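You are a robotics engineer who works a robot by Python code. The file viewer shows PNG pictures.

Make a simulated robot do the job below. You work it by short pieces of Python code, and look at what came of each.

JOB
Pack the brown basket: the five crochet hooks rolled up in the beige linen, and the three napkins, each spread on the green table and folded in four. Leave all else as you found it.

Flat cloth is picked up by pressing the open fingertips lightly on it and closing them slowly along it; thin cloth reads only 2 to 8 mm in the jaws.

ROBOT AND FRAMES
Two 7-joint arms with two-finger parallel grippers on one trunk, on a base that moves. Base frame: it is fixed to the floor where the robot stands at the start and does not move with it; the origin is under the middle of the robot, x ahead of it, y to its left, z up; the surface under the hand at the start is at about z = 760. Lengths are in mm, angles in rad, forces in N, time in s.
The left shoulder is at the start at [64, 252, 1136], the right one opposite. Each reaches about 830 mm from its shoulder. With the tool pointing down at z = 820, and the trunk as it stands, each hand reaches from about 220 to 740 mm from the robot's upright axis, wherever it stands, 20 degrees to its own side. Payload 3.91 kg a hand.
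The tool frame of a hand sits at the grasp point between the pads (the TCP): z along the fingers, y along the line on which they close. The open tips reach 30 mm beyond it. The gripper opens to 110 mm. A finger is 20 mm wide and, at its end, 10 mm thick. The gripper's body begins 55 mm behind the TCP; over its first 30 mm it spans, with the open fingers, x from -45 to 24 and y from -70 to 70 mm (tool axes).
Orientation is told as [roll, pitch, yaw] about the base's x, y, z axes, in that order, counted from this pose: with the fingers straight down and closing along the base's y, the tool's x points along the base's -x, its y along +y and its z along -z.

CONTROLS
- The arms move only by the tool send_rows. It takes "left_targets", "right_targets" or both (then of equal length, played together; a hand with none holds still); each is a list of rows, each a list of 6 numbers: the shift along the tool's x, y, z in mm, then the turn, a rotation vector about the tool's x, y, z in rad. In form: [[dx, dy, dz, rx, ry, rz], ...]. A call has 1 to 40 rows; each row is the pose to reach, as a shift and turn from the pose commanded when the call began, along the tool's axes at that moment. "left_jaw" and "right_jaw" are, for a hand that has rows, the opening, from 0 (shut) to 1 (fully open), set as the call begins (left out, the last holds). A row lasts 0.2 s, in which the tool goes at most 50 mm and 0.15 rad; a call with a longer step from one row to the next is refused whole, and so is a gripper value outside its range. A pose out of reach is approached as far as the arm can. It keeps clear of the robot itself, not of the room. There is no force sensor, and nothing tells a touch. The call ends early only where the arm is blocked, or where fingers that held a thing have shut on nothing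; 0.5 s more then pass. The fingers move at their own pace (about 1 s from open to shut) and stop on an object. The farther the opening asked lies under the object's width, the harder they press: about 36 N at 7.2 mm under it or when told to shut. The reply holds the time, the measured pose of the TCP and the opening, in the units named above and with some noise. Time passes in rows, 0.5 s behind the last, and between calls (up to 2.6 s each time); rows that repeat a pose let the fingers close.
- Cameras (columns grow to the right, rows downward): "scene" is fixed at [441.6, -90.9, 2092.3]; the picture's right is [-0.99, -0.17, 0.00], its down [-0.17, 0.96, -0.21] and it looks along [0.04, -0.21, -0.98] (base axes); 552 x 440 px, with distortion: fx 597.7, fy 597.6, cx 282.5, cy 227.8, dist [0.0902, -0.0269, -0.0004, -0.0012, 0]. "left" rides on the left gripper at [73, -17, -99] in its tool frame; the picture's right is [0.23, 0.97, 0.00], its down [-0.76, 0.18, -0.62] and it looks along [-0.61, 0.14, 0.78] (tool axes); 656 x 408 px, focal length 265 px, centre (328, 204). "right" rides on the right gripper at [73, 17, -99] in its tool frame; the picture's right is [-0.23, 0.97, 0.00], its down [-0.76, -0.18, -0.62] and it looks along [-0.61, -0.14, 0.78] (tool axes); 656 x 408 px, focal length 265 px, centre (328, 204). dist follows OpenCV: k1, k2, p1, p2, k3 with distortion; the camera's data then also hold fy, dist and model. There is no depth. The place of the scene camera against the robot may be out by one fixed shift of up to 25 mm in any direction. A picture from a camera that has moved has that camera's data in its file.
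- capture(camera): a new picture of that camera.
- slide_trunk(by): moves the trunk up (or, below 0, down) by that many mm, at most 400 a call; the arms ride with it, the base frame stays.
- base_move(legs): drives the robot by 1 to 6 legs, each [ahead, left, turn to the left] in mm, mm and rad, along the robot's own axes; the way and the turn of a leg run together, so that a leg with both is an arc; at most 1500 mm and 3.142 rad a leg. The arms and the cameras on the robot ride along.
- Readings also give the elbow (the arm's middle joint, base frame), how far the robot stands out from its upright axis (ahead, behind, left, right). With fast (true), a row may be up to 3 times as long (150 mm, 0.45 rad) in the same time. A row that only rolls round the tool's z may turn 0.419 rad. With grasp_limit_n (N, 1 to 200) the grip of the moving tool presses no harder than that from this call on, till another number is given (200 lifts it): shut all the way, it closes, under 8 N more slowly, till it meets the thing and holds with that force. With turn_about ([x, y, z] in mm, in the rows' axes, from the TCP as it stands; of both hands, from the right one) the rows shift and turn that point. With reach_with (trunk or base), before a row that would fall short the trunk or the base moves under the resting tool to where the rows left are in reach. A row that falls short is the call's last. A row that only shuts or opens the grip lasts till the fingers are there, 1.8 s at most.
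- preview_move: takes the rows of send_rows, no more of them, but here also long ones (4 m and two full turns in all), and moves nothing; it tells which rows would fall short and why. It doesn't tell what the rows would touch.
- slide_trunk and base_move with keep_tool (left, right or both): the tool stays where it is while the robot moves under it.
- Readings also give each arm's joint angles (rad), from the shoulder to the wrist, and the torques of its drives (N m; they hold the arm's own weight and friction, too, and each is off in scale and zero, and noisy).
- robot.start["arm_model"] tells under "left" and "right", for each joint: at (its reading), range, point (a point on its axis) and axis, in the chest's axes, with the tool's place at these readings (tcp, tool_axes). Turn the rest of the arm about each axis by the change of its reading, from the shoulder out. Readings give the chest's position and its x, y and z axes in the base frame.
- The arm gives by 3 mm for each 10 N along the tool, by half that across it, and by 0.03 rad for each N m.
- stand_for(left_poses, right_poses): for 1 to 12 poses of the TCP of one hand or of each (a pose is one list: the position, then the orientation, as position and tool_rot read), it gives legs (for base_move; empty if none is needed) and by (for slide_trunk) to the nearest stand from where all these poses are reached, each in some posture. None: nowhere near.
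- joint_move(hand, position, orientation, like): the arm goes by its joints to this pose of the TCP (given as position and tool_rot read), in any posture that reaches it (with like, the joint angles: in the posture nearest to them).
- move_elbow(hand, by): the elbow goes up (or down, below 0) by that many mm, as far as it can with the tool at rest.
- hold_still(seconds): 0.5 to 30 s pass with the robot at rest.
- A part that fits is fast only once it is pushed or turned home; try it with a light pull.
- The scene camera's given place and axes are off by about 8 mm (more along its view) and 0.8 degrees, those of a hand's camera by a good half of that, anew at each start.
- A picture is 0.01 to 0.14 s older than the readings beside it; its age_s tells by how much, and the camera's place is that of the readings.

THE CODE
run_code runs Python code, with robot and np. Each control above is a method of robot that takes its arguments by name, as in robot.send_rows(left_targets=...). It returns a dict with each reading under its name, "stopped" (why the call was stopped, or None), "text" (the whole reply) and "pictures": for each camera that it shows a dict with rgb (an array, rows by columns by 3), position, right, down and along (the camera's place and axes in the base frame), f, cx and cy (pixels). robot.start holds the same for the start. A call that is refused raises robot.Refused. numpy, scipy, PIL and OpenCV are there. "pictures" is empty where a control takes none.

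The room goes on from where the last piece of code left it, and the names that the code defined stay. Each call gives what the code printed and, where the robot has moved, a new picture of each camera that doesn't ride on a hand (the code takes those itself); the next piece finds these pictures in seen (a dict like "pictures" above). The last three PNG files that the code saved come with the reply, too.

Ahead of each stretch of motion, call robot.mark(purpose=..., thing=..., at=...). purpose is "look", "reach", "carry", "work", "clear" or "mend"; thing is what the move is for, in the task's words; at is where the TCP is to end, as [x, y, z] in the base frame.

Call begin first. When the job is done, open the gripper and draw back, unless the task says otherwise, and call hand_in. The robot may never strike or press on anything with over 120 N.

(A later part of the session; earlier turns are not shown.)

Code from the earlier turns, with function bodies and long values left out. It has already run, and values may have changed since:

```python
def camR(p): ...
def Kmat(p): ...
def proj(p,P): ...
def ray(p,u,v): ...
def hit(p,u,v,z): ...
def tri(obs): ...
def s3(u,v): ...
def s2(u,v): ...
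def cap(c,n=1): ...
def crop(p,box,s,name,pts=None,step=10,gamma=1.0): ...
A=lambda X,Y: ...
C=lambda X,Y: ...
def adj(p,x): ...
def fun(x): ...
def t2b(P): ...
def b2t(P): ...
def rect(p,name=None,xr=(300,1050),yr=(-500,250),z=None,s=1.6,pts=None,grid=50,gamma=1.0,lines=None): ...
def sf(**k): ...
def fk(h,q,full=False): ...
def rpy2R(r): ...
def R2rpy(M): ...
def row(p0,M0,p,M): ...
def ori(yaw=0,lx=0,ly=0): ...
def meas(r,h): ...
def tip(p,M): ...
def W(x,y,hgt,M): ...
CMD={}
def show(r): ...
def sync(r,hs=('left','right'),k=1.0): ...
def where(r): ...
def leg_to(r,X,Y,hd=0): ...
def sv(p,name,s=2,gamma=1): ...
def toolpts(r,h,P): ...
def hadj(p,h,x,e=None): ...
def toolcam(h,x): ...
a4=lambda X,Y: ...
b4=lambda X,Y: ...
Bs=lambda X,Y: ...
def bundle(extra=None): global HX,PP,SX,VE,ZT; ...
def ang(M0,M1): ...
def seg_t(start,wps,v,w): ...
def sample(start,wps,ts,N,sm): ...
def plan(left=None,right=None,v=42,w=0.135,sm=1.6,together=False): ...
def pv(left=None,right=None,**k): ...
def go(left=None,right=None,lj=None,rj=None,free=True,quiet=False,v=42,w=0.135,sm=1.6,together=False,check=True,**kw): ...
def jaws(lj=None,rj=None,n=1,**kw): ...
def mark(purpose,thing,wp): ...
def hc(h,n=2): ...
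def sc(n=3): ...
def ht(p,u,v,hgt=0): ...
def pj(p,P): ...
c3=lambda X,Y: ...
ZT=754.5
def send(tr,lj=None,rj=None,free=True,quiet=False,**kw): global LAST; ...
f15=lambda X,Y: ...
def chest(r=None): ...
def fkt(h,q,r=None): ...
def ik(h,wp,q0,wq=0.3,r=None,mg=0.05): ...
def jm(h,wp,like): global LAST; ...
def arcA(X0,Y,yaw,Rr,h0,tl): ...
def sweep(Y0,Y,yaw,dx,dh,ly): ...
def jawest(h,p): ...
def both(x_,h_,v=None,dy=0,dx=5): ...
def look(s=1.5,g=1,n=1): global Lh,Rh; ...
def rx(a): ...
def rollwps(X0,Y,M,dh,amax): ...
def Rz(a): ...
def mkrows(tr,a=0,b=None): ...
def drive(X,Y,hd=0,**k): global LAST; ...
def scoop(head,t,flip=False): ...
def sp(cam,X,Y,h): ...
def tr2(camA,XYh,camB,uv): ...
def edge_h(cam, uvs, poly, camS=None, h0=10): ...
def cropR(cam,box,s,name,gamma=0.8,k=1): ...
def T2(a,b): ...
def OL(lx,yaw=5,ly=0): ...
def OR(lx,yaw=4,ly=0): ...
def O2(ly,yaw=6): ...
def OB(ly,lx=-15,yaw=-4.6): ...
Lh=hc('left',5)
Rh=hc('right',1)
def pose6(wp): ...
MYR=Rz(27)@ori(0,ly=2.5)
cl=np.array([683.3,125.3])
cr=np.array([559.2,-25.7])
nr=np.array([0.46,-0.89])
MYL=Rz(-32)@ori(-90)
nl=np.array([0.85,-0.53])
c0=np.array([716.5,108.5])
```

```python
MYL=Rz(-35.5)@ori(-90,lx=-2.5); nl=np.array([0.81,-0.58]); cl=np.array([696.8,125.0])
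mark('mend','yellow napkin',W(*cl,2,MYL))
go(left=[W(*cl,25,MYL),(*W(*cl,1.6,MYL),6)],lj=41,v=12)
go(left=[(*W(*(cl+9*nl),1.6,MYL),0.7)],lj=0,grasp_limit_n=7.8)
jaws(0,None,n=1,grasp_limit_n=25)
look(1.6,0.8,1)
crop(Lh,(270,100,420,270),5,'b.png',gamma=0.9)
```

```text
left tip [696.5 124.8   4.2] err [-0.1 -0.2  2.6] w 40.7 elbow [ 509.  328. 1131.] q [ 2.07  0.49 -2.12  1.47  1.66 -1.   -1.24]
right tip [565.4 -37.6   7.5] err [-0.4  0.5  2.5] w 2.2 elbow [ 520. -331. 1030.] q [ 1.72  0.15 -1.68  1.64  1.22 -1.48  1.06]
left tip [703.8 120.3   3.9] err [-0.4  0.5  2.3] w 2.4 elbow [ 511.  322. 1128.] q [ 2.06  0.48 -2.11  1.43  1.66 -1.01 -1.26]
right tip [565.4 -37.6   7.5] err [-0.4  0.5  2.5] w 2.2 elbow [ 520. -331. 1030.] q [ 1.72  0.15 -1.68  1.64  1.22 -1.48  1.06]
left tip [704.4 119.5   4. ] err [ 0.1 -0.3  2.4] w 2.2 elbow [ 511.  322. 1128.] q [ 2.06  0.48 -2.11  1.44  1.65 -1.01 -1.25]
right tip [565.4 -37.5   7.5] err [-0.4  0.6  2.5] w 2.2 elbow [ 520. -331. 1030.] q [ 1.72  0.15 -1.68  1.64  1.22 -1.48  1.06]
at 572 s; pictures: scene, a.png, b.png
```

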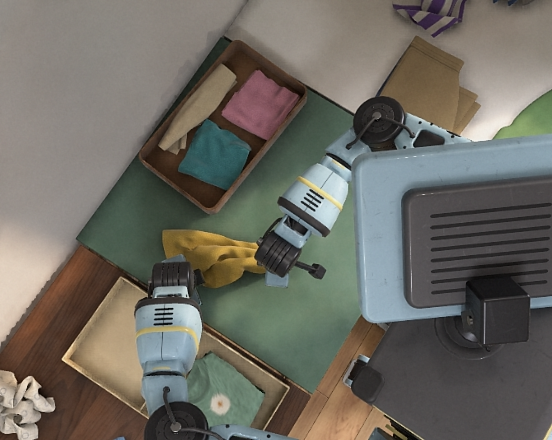

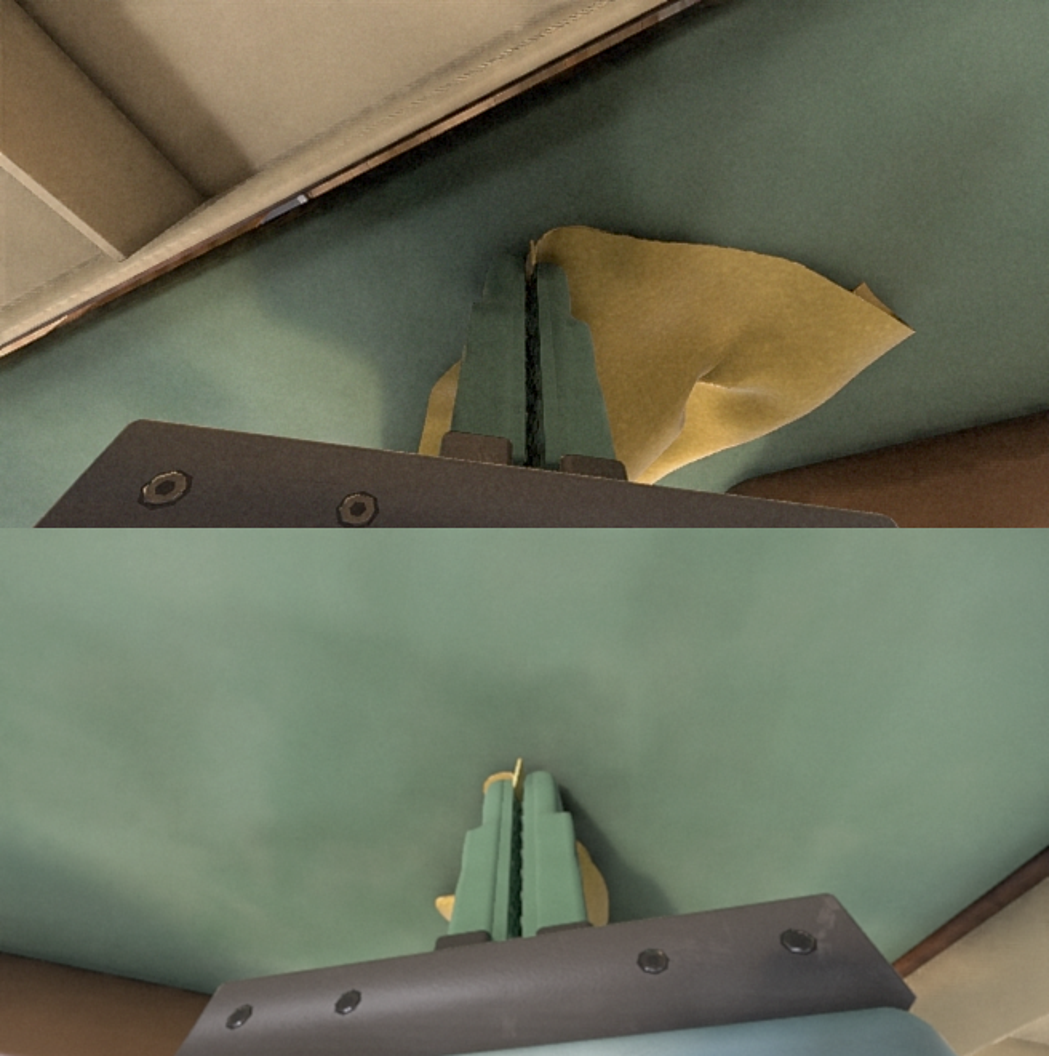

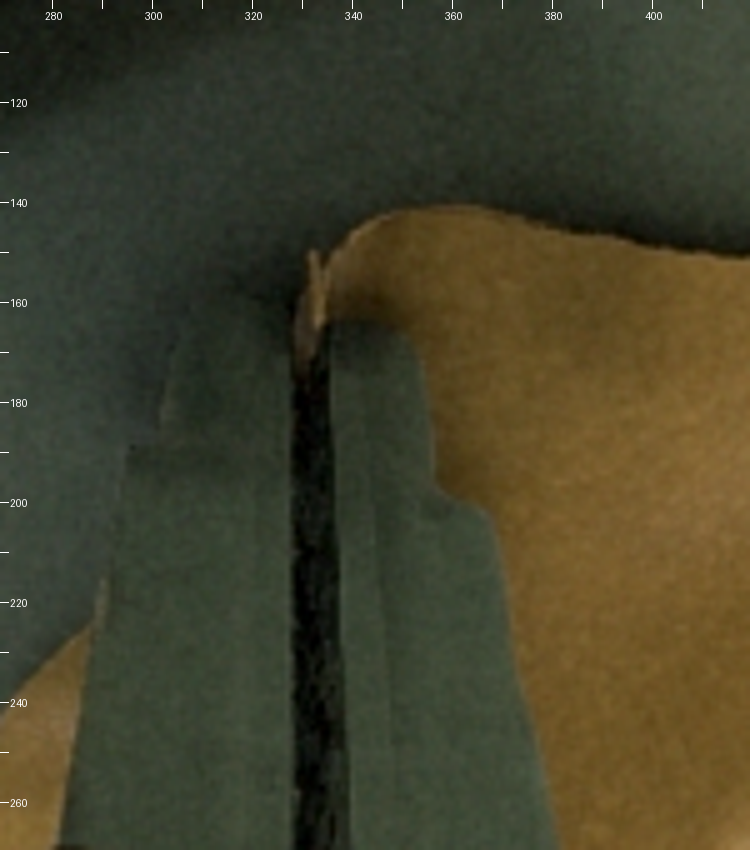

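```python
S=sc(3)
rect(S,'b.png',xr=(350,1000),yr=(-450,200),z=ZT,s=1.4,grid=50)
look(1.6,0.8,2)
```

```text
at 572 s; pictures: b.png, a.png
```

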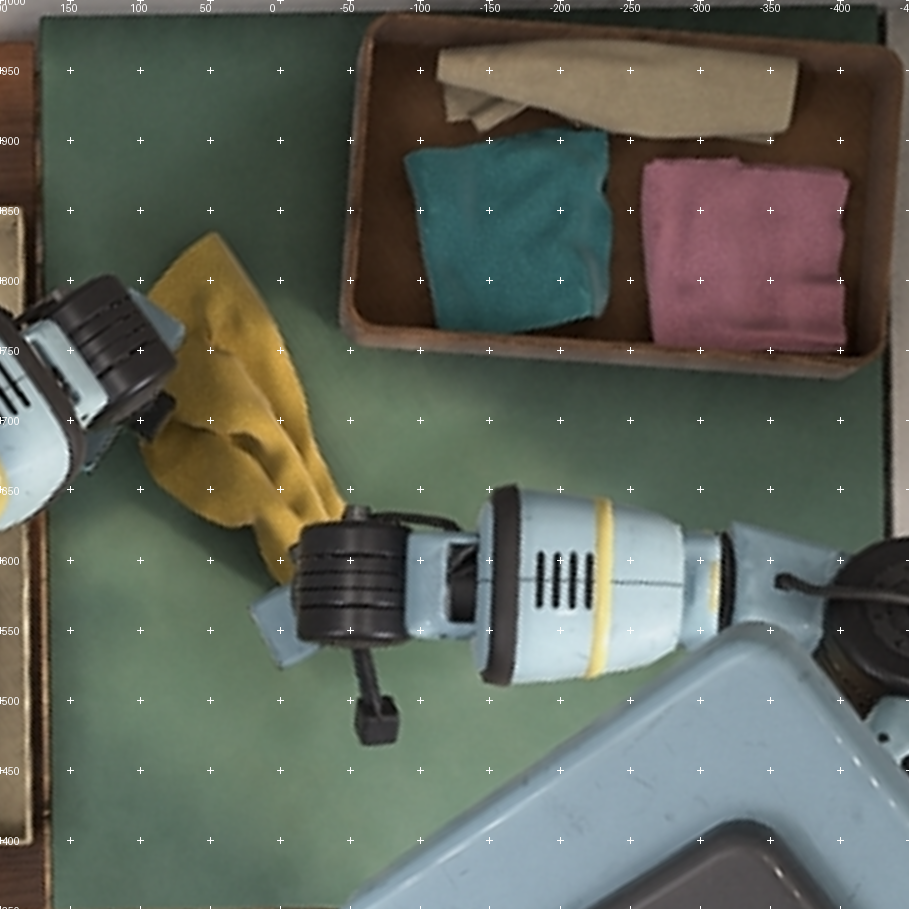

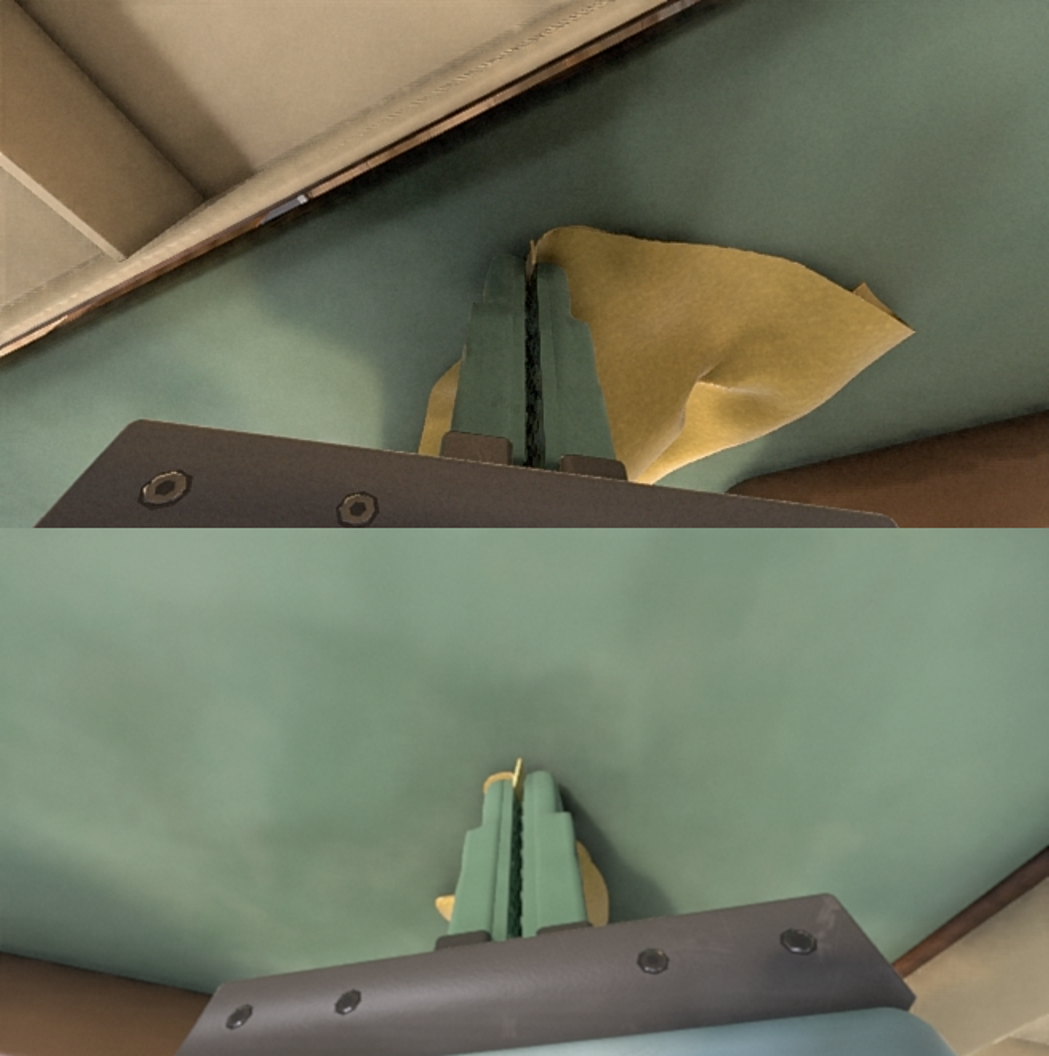

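```python
print({h:(np.round(tip(*CMD[h])-[0,0,ZT],1)) for h in CMD})
ML1=Rz(-30)@ori(-90,ly=2); MR1=Rz(35)@ori(0)
L=[(*W(695,112,30,MYL),14),(*W(680,98,80,ML1),25),W(610,50,190,Rz(-15)@ori(-90,ly=7)),W(520,-25,300,ori(-90,ly=12))]
R=[(*W(563,-46,33,MYR),14),(*W(555,-65,83,MR1),25),W(530,-140,192,Rz(62)@ori(0,lx=-0)),W(520,-243,302,ori(90,ly=-20))]
for a,b in zip(L,R): print(np.linalg.norm(tip(a[0],a[1])-tip(b[0],b[1])))
print(pv(L,R,together=True))
```

```text
{'left': array([704.1, 119.8,   1.6]), 'right': array([565.6, -38.2,   5. ])}
205.90531804691204
205.4336875977258
206.1649824776264
218.00917411888886
14 rows: every row is in reach
True
at 572 s; pictures: scene
```

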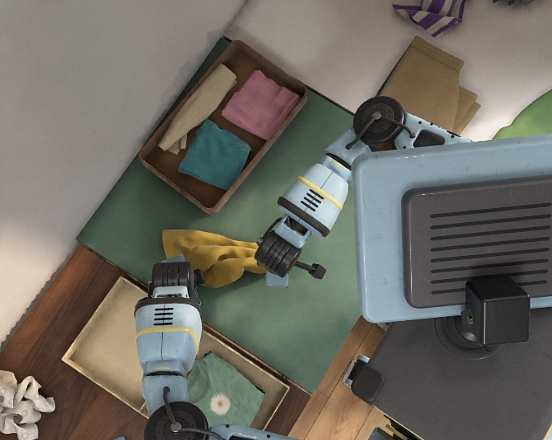

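```python
mark('work','yellow napkin (spread)',L[-1])
r=go(L,R,together=True,v=36)
look(1.6,0.8,2)
S=sc(2); rect(S,'b.png',xr=(350,1000),yr=(-450,200),z=ZT+150,s=1.2,grid=50)
```

```text
left tip [520.1 -24.2 299.8] err [ 0.2  0.8 -0.1] w 2.2 elbow [ 459.  321. 1309.] q [ 2.65  0.48 -1.81  2.05  2.11 -1.19 -0.12]
right tip [ 519.6 -243.   302.5] err [-0.5  0.1  0.5] w 2.2 elbow [ 405. -579. 1144.] q [ 2.    1.01 -1.08  2.22  1.95 -1.61 -0.29]
at 578 s; pictures: scene, a.png, b.png
```

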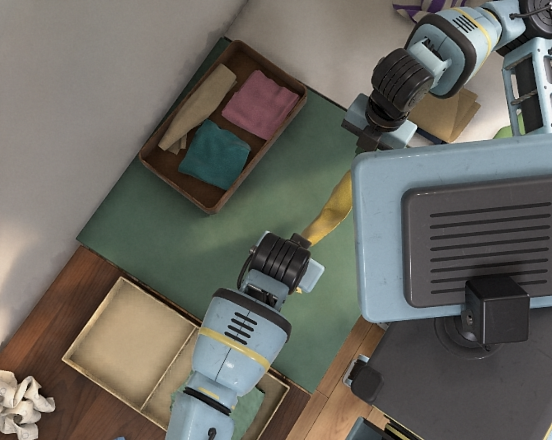

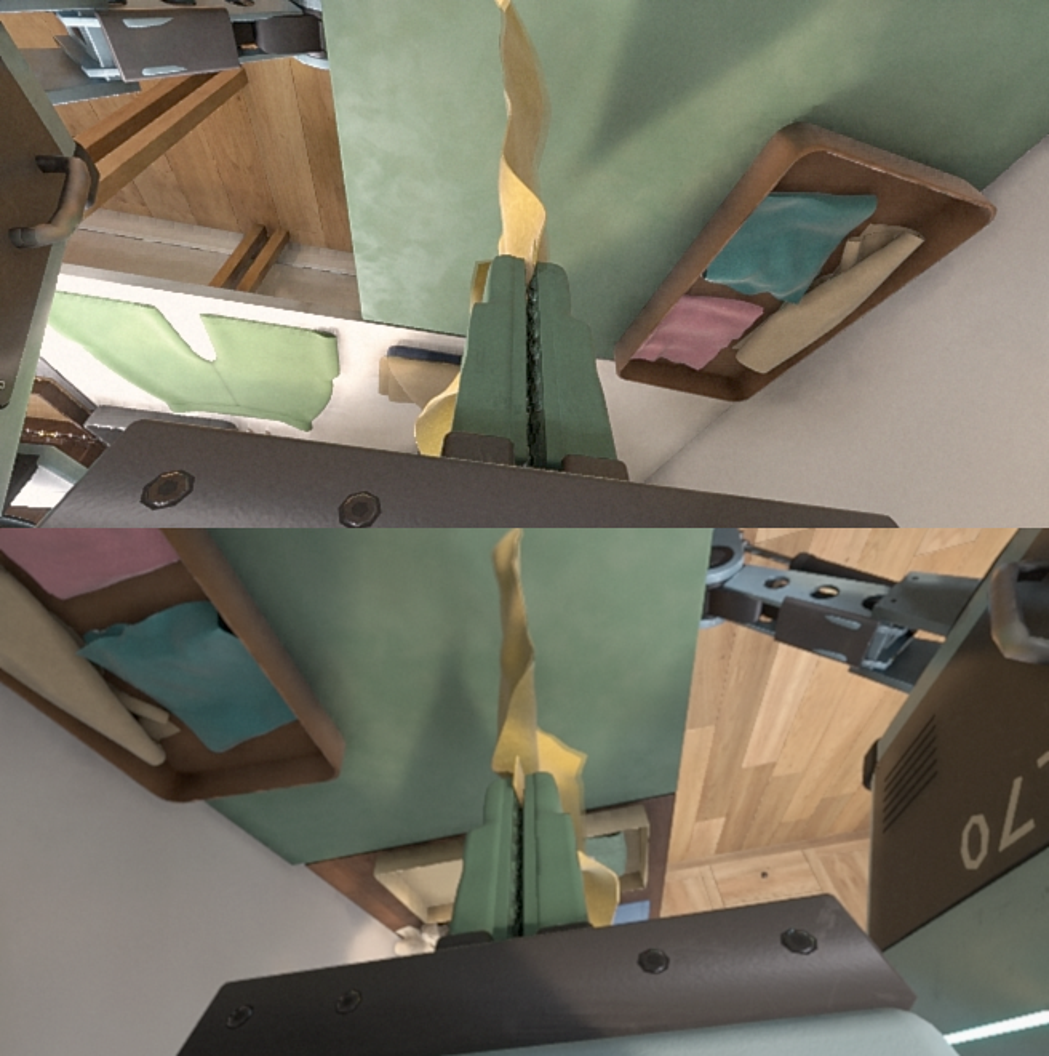

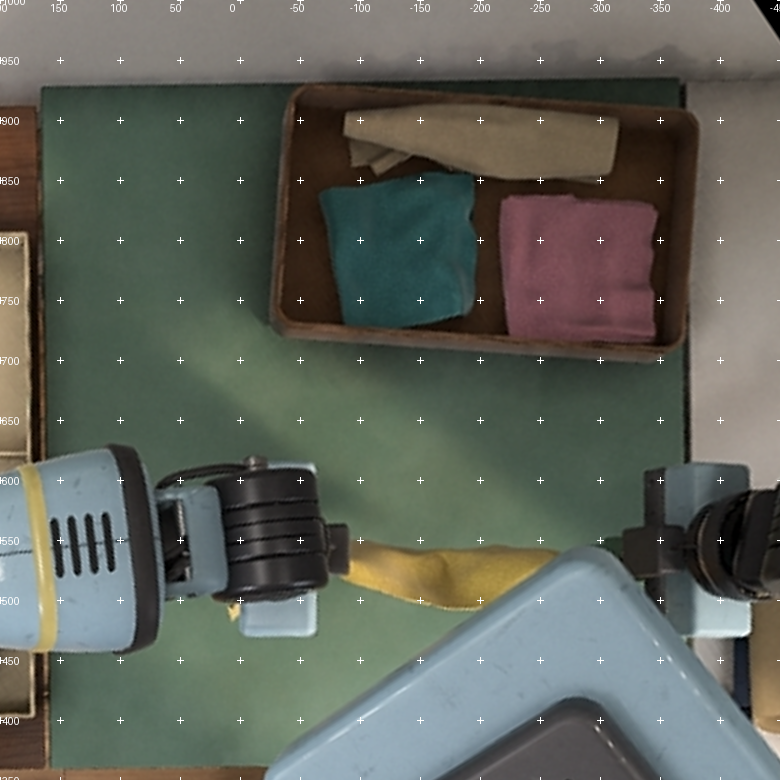

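```python
Lh=hc('left',3);Rh=hc('right',3)
sv(Lh,'a.png',1.8,0.8); sv(Rh,'c.png',1.8,0.8)
S=sc(4); crop(S,(240,130,400,320),5,'b.png')
print(pj(Lh,[[520,-5,50],[520,-265,50],[520,-135,280],[520,-243,302]]),pj(Rh,[[520,-5,50],[520,-265,50],[520,-135,280],[520,-24,300]]))
```

```text
[[343.69   2.09]
 [307.19 173.09]
 [302.68 248.16]
 [287.46 311.46]] [[344.85 144.08]
 [305.57 -35.45]
 [348.79 221.56]
 [362.91 275.53]]
at 578 s; pictures: a.png, c.png, b.png
```

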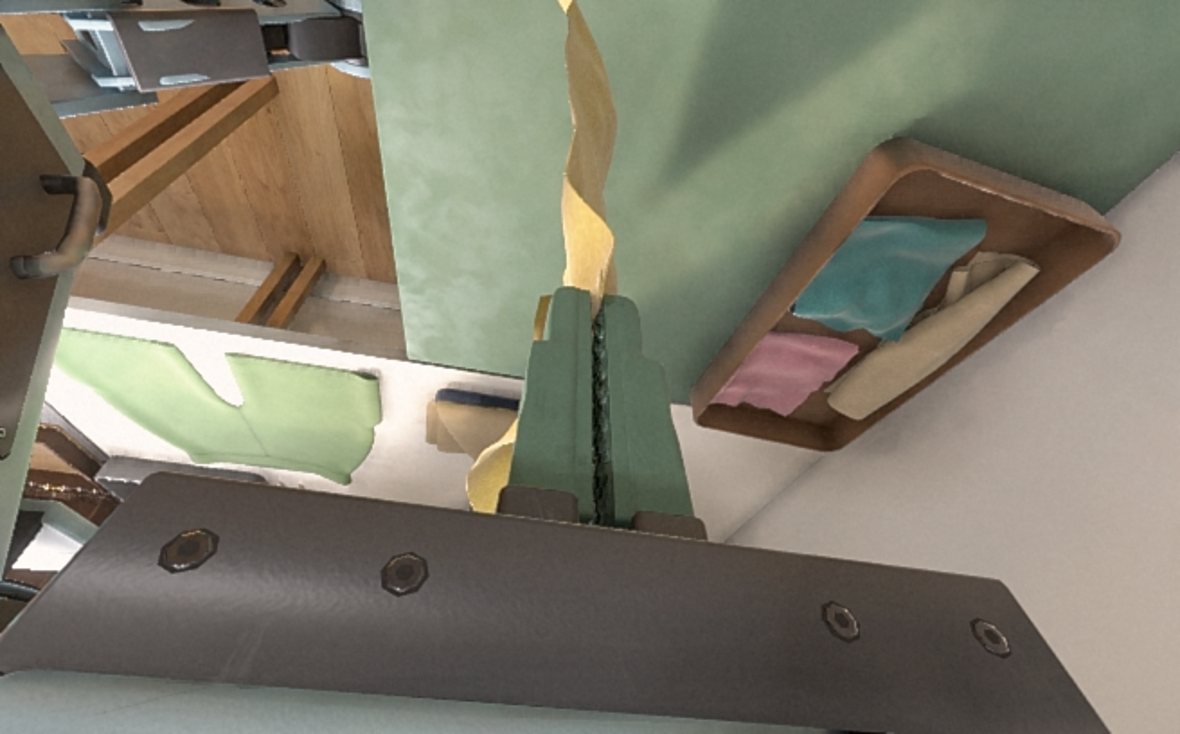

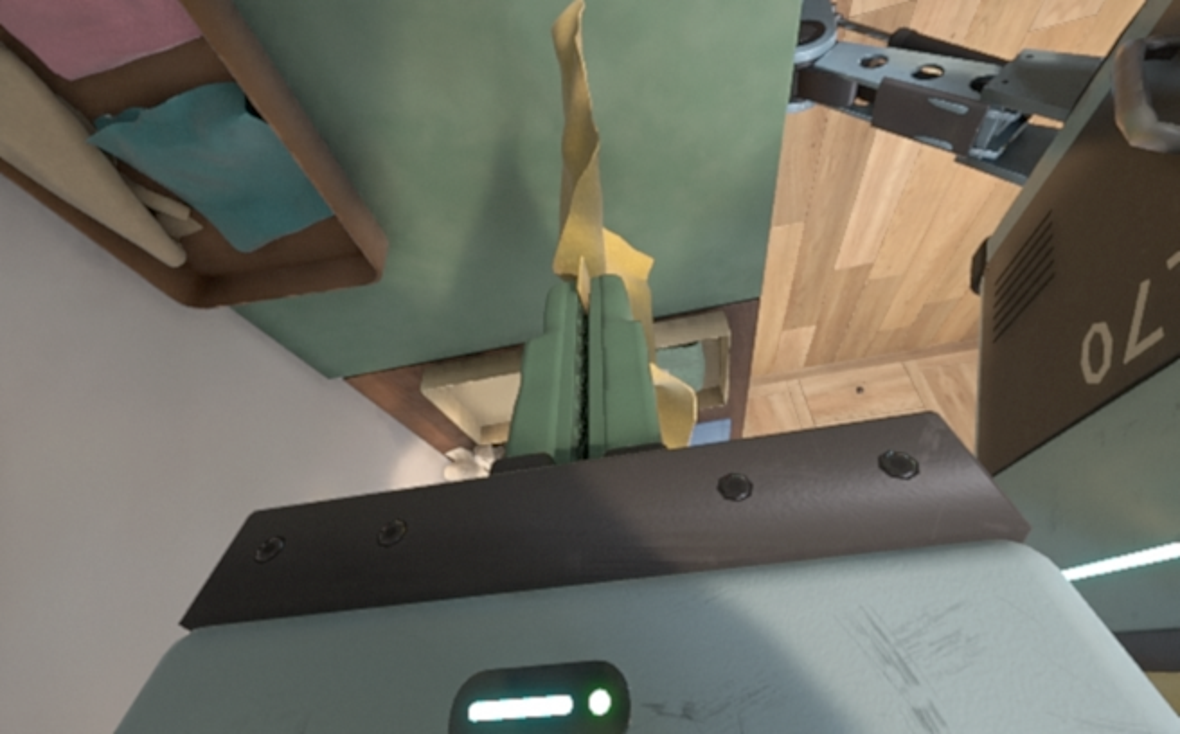

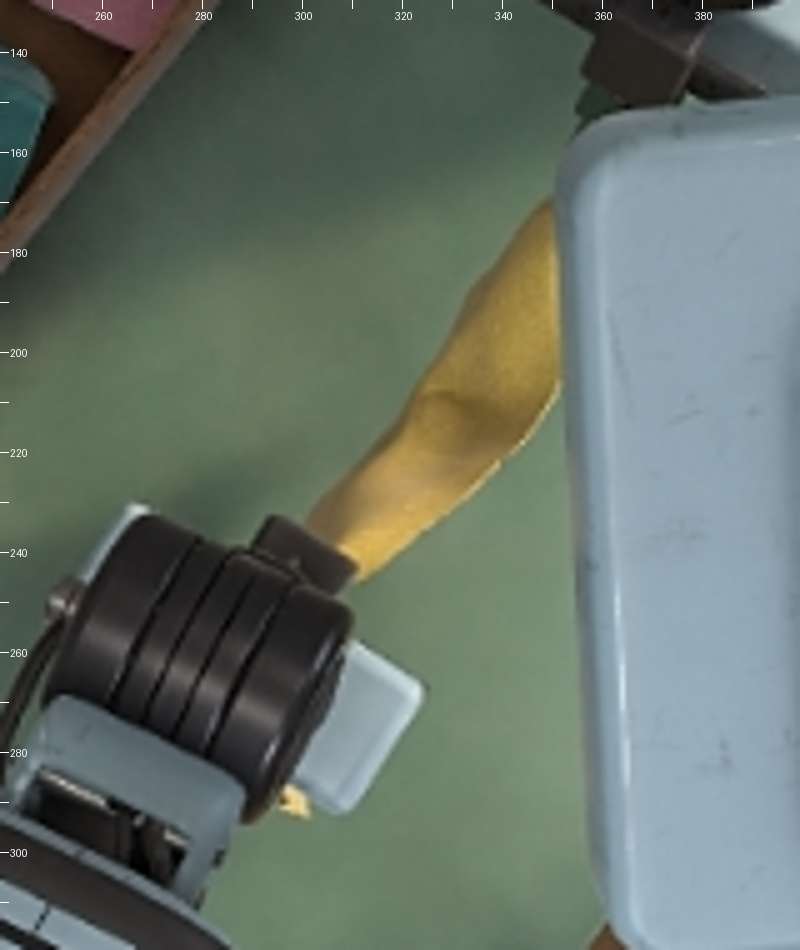

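```python
print(T2((Lh,562/1.8,0),(Rh,654/1.8,261/1.8)))
print(T2((Lh,541/1.8,297/1.8),(Rh,582/1.8,0)))
print(T2((Lh,467/1.8,480/1.8),(Rh,697/1.8,405/1.8)))
print(ht(S,338,222,280),ht(S,301,292,50))
```

```text
(array([487.4,  -7.5,  63.7]), np.float64(0.2))
(array([ 507.2, -236.2,   63.7]), np.float64(1.6))
(array([ 485.9, -148.7,  296.7]), np.float64(0.3))
[ 492.79 -127.16  280.  ] [487.41  -4.19  50.  ]
at 578 s; pictures: none, as the robot has not moved
```

```python
YL,YR=-18,-247
def pL(x,h,lx,ly=10,y=None): return W(x,YL if y is None else y,h,ori(-90,lx=lx,ly=ly))
def pR(x,h,lx,ly=-10,y=None): return W(x,YR if y is None else y,h+3,ori(90,lx=lx,ly=ly))
L=[(*pL(445,278,22,12),26),(*pL(445,268,24,12),8),(*pL(475,205,24),26),(*pL(530,125,24),30),(*pL(607,42,21),28),(*pL(640,22,19),18)]
R=[(*pR(445,278,22,-16),26),(*pR(445,268,24,-16),8),(*pR(475,205,24,-13),26),(*pR(530,125,24),30),(*pR(607,42,21),28),(*pR(640,22,19),18)]
pv(L,R,together=True)
```

```text
18 rows: every row is in reach
at 578 s; pictures: scene
```

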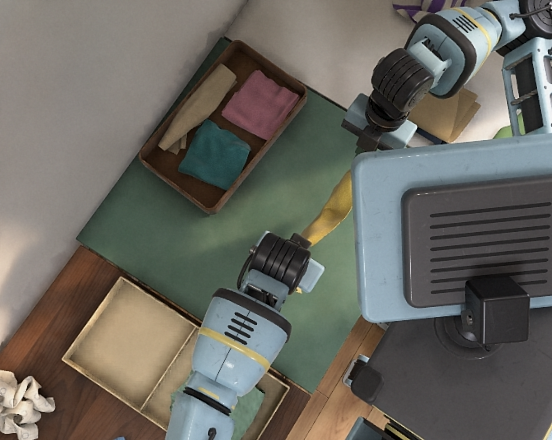

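```python
mark('work','yellow napkin (spread)',L[-1])
r=go([(*pL(445,275,24,12),22)],[(*pR(445,275,24,-16),22)],together=True)
look(1.6,0.8,2)
```

```text
left tip [444.3 -17.4 275.1] err [-0.8  0.7  0.1] w 2.2 elbow [ 479.  328. 1265.] q [ 2.49  0.51 -1.78  2.07  2.39 -1.25 -0.19]
right tip [ 444.5 -247.2  278.6] err [-0.5 -0.1  0.6] w 2.2 elbow [ 412. -573. 1130.] q [ 1.95  0.98 -1.16  2.21  2.23 -1.71 -0.21]
at 582 s; pictures: scene, a.png
```

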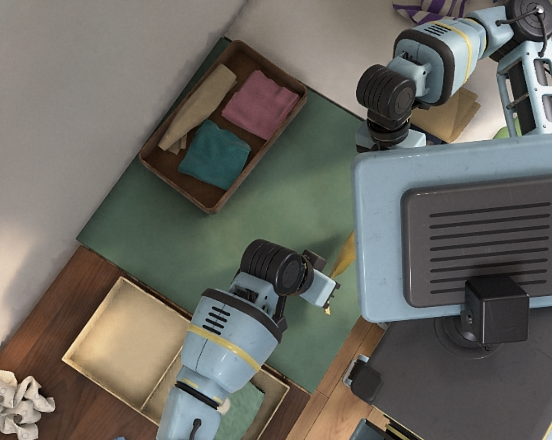

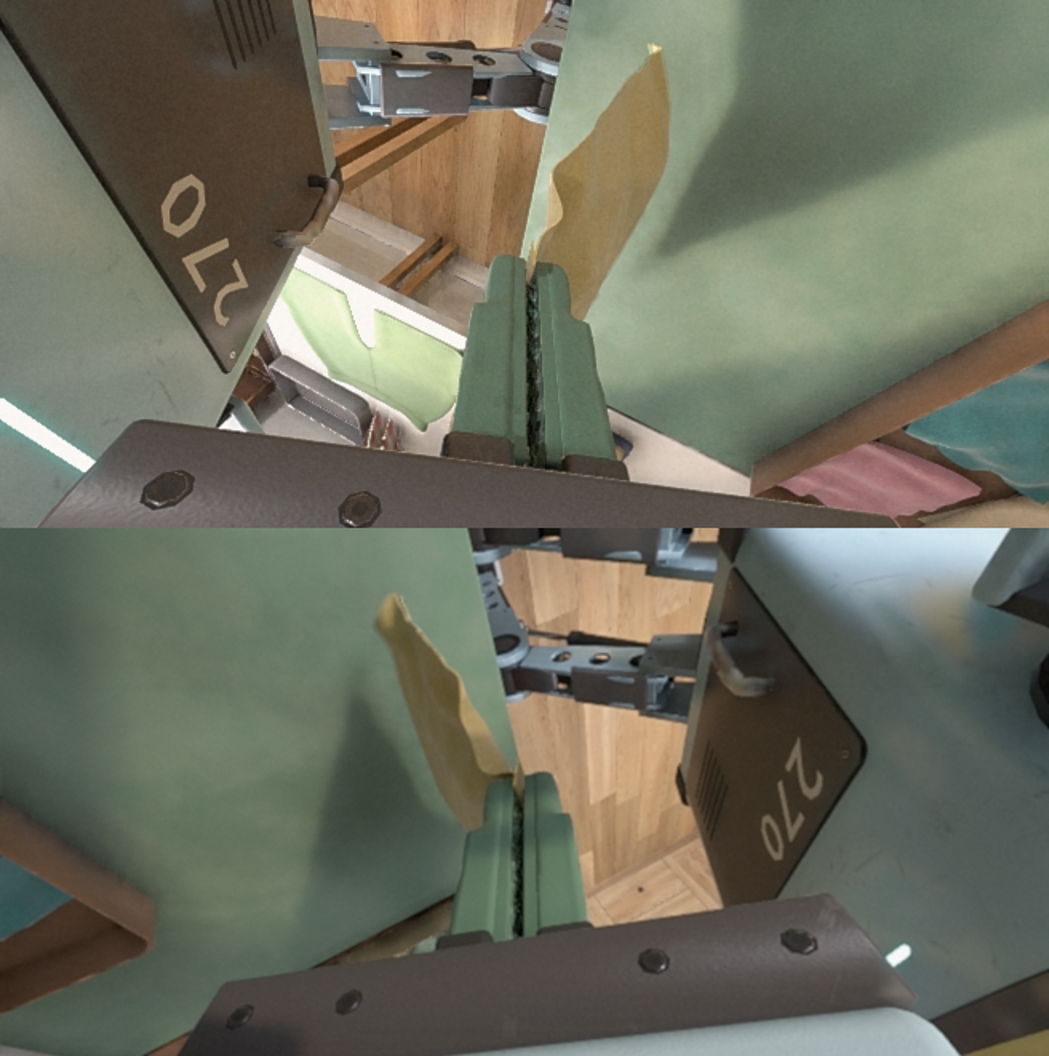

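```python
L=[(*pL(466,215,24),26),(*pL(524,128,24),30),(*pL(603,44,21),28),(*pL(636,22,19),18)]
R=[(*pR(466,215,24,-13),26),(*pR(524,128,24),30),(*pR(603,44,21),28),(*pR(636,22,19),18)]
mark('work','yellow napkin (spread)',L[-1])
r=go(L,R,together=True)
look(1.6,0.8,2)
S=sc(3); rect(S,'b.png',xr=(350,800),yr=(-350,100),z=ZT+3,s=2,grid=50)
```

```text
left tip [635.9 -18.1  22.2] err [-0.  -0.1  0.2] w 2.2 elbow [ 532.  240. 1107.] q [ 1.99  0.22 -2.    1.24  2.08 -1.2  -0.73]
right tip [ 635.3 -247.4   25.1] err [-0.6 -0.3  0.1] w 2.2 elbow [ 473. -479. 1034.] q [ 1.66  0.62 -1.44  1.4   1.64 -1.56 -0.81]
at 585 s; pictures: scene, a.png, b.png
```

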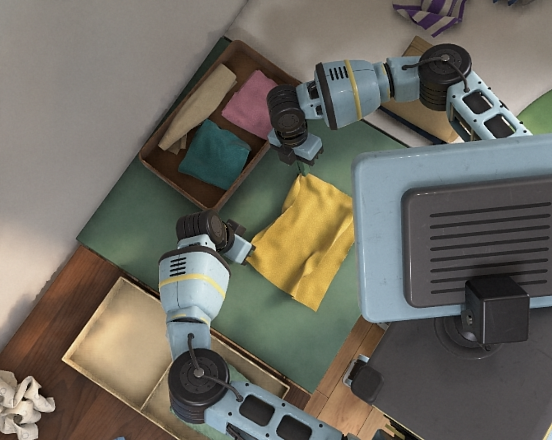

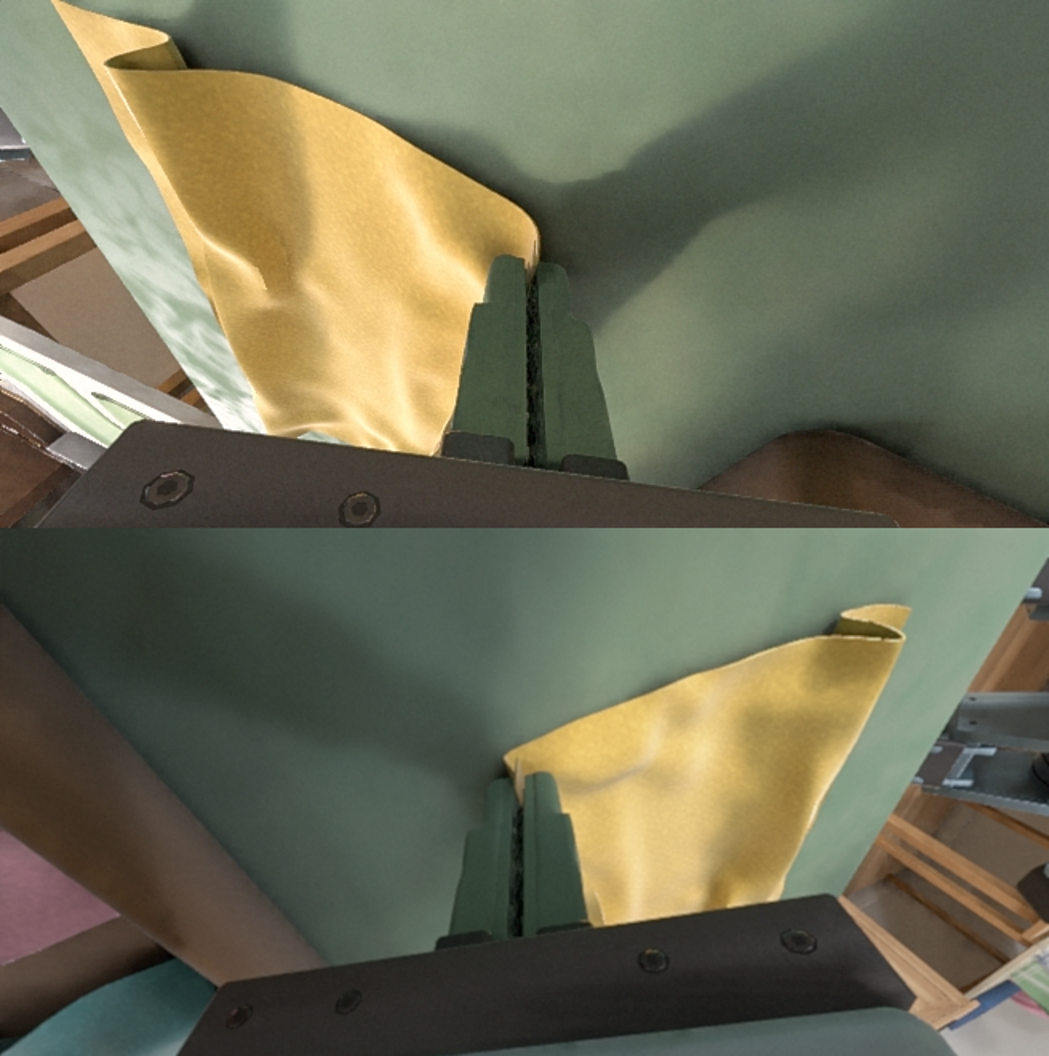

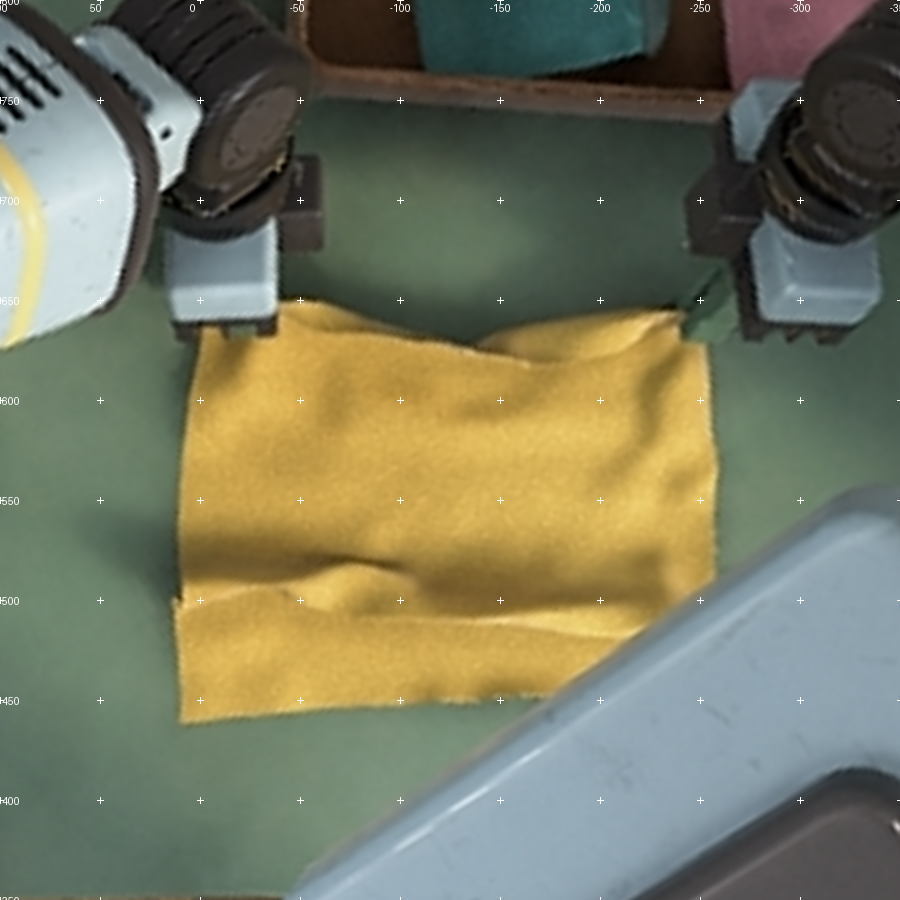

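```python
L=[(*pL(656,15,19),9)]
R=[(*pR(656,15,19),9)]
mark('work','yellow napkin (spread)',L[-1])
r=go(L,R,together=True)
look(1.6,0.8,2)
S=sc(3); rect(S,'b.png',xr=(350,800),yr=(-350,100),z=ZT+3,s=2,grid=50)
```

```text
left tip [655.7 -18.1  15.2] err [-0.2 -0.1  0.2] w 2.2 elbow [ 534.  224. 1099.] q [ 1.96  0.18 -2.01  1.11  2.11 -1.23 -0.81]
right tip [ 655.7 -247.2   18.6] err [-0.3 -0.3  0.6] w 2.2 elbow [ 482. -465. 1031.] q [ 1.66  0.56 -1.43  1.29  1.63 -1.56 -0.87]
at 587 s; pictures: scene, a.png, b.png
```

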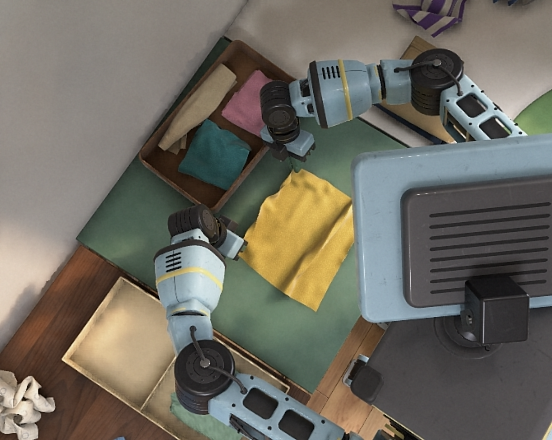

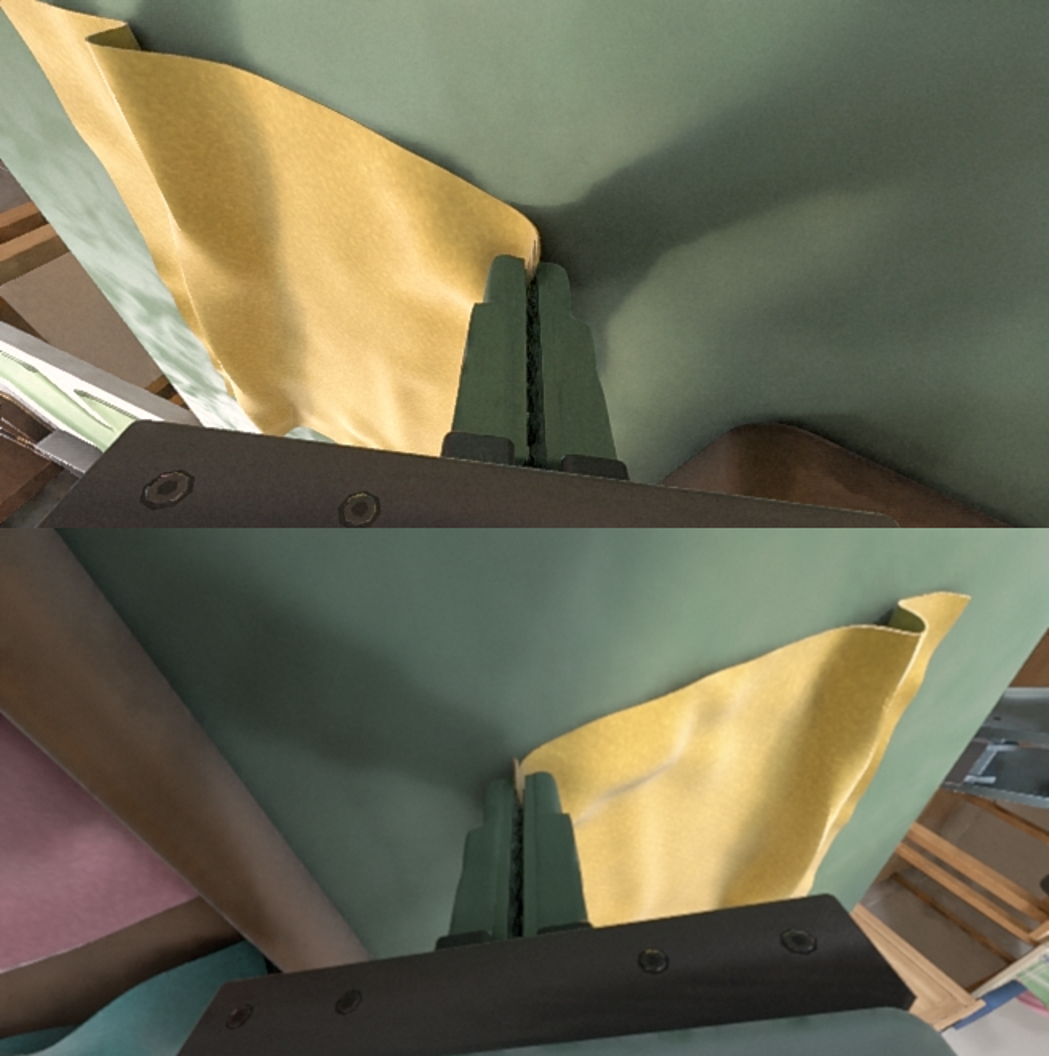

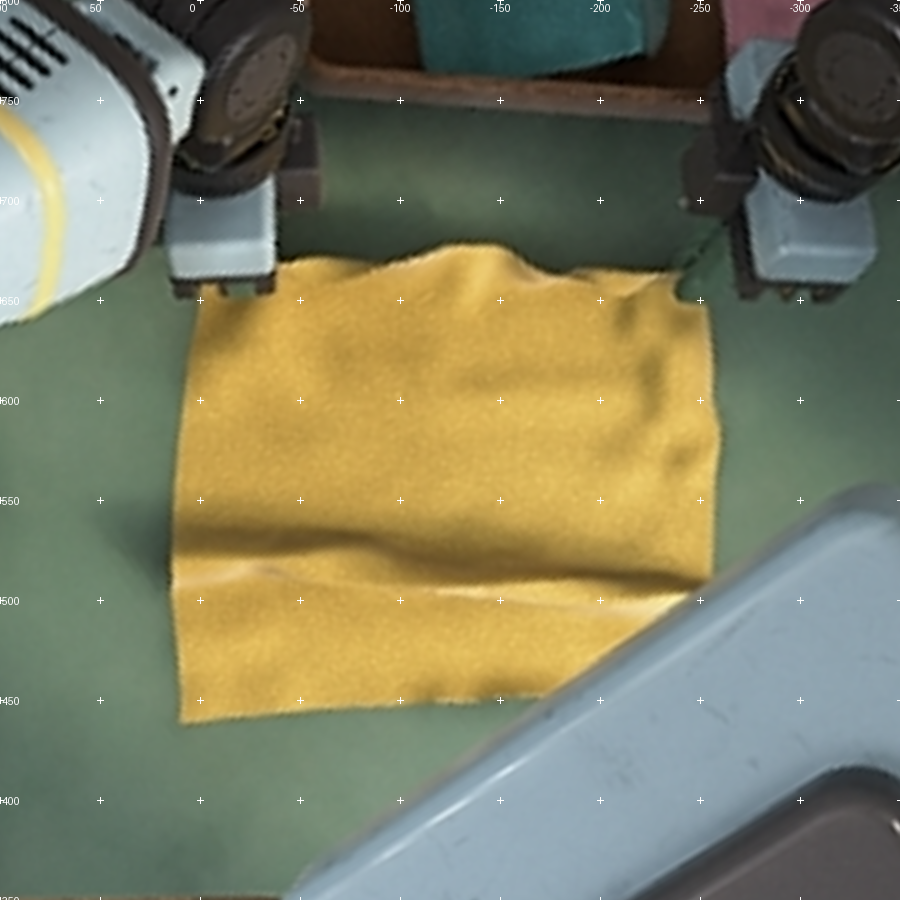

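```python
mark('clear','yellow napkin',pL(695,60,0))
jaws(20,20,n=1,grasp_limit_n=200)
L=[(*pL(666,13.5,14),9),(*pL(698,13.5,3,8),14),(*pL(696,40,0,6),22),(*pL(660,85,0,4),36)]
R=[(*pR(666,12.5,14),9),(*pR(698,12.5,3,-8),14),(*pR(696,40,0,-6),22),(*pR(660,85,0,-4),36)]
r=go(L,R,together=True)
look(1.6,0.8,2)
S=sc(3); rect(S,'b.png',xr=(350,800),yr=(-350,100),z=ZT+3,s=2,grid=50)
```

```text
left tip [655.8 -17.8  15.2] err [-0.1  0.2  0.2] w 20.2 elbow [ 534.  224. 1099.] q [ 1.96  0.18 -2.01  1.11  2.11 -1.23 -0.81]
right tip [ 655.6 -247.1   18.7] err [-0.4 -0.2  0.7] w 20.2 elbow [ 482. -465. 1031.] q [ 1.66  0.56 -1.43  1.29  1.63 -1.56 -0.87]
left tip [660.4 -17.8  84.7] err [ 0.4  0.2 -0.3] w 20.2 elbow [ 529.  242. 1193.] q [ 2.26  0.22 -2.12  1.53  1.87 -1.03 -0.4 ]
right tip [ 659.7 -247.3   88. ] err [-0.3 -0.3 -0. ] w 20.2 elbow [ 468. -505. 1071.] q [ 1.79  0.71 -1.44  1.72  1.42 -1.5  -0.57]
at 589 s; pictures: scene, a.png, b.png
```

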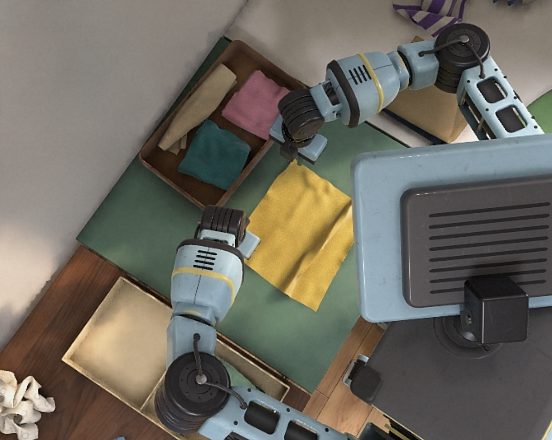

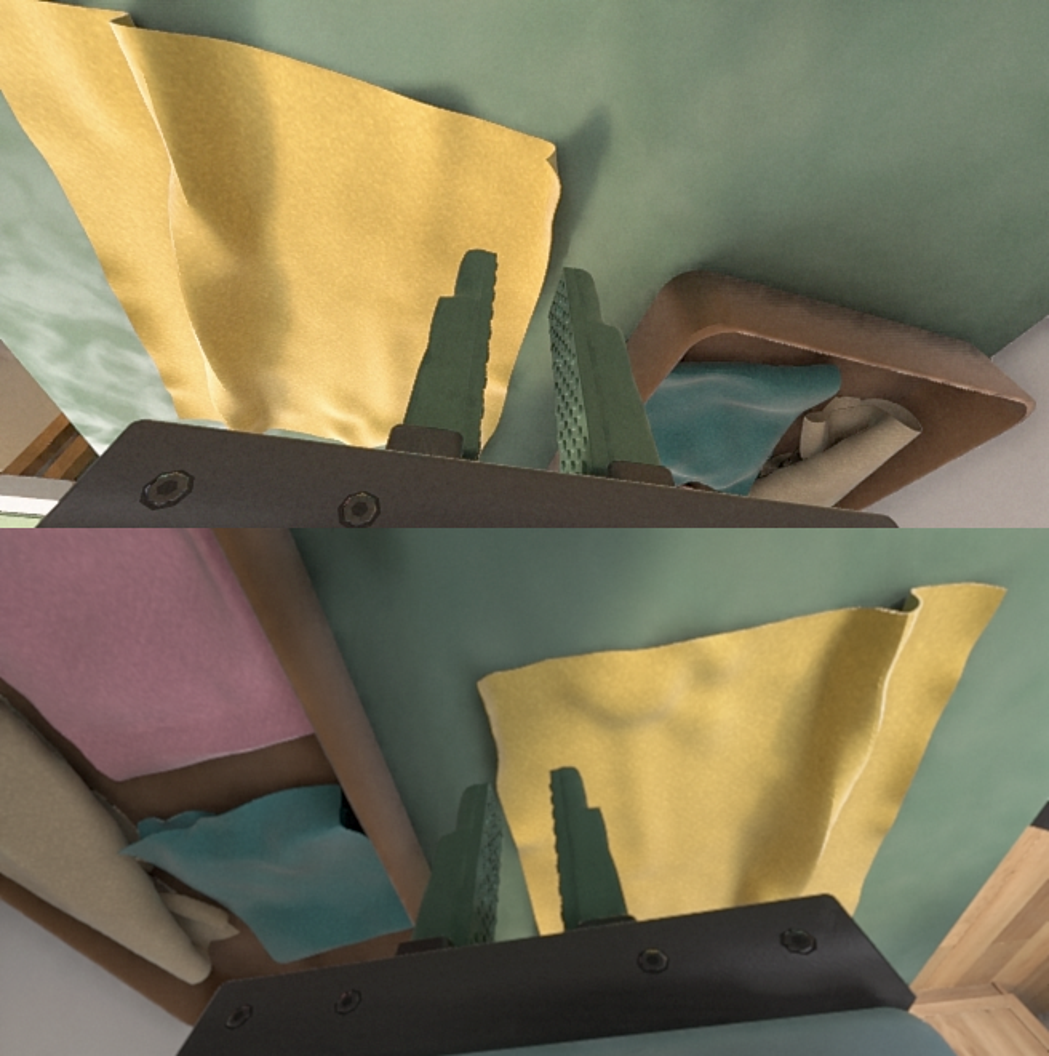

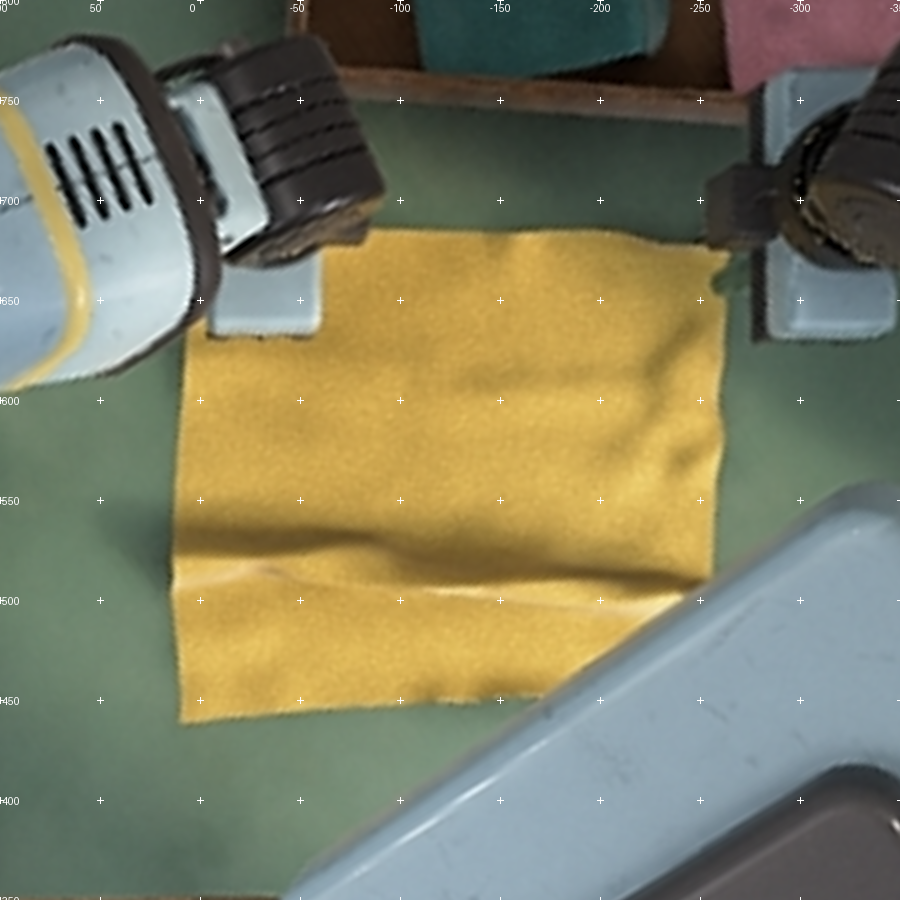

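```python
print('NR',ht(Rh,1006/1.6,(589-528)/1.6,1),'FR',ht(Rh,478/1.6,(683-528)/1.6,2))
print('pleatR',ht(Rh,907/1.6,(612-528)/1.6,1))
print('FL',ht(Lh,555/1.6,145/1.6,2),ht(Lh,560/1.6,190/1.6,2))
rect(Rh,'a.png',xr=(380,720),yr=(-320,40),z=ZT+1,s=2.4,grid=20,gamma=0.9)
rect(Lh,'c.png',xr=(380,720),yr=(-320,40),z=ZT+1,s=2.4,grid=20,gamma=0.9)
```

```text
NR [ 440.73 -249.69    1.  ] FR [ 678.45 -261.81    2.  ]
pleatR [ 480.3  -249.31    1.  ]
FL [668.81   0.74   2.  ] [676.67 -19.01   2.  ]
at 589 s; pictures: a.png, c.png
```

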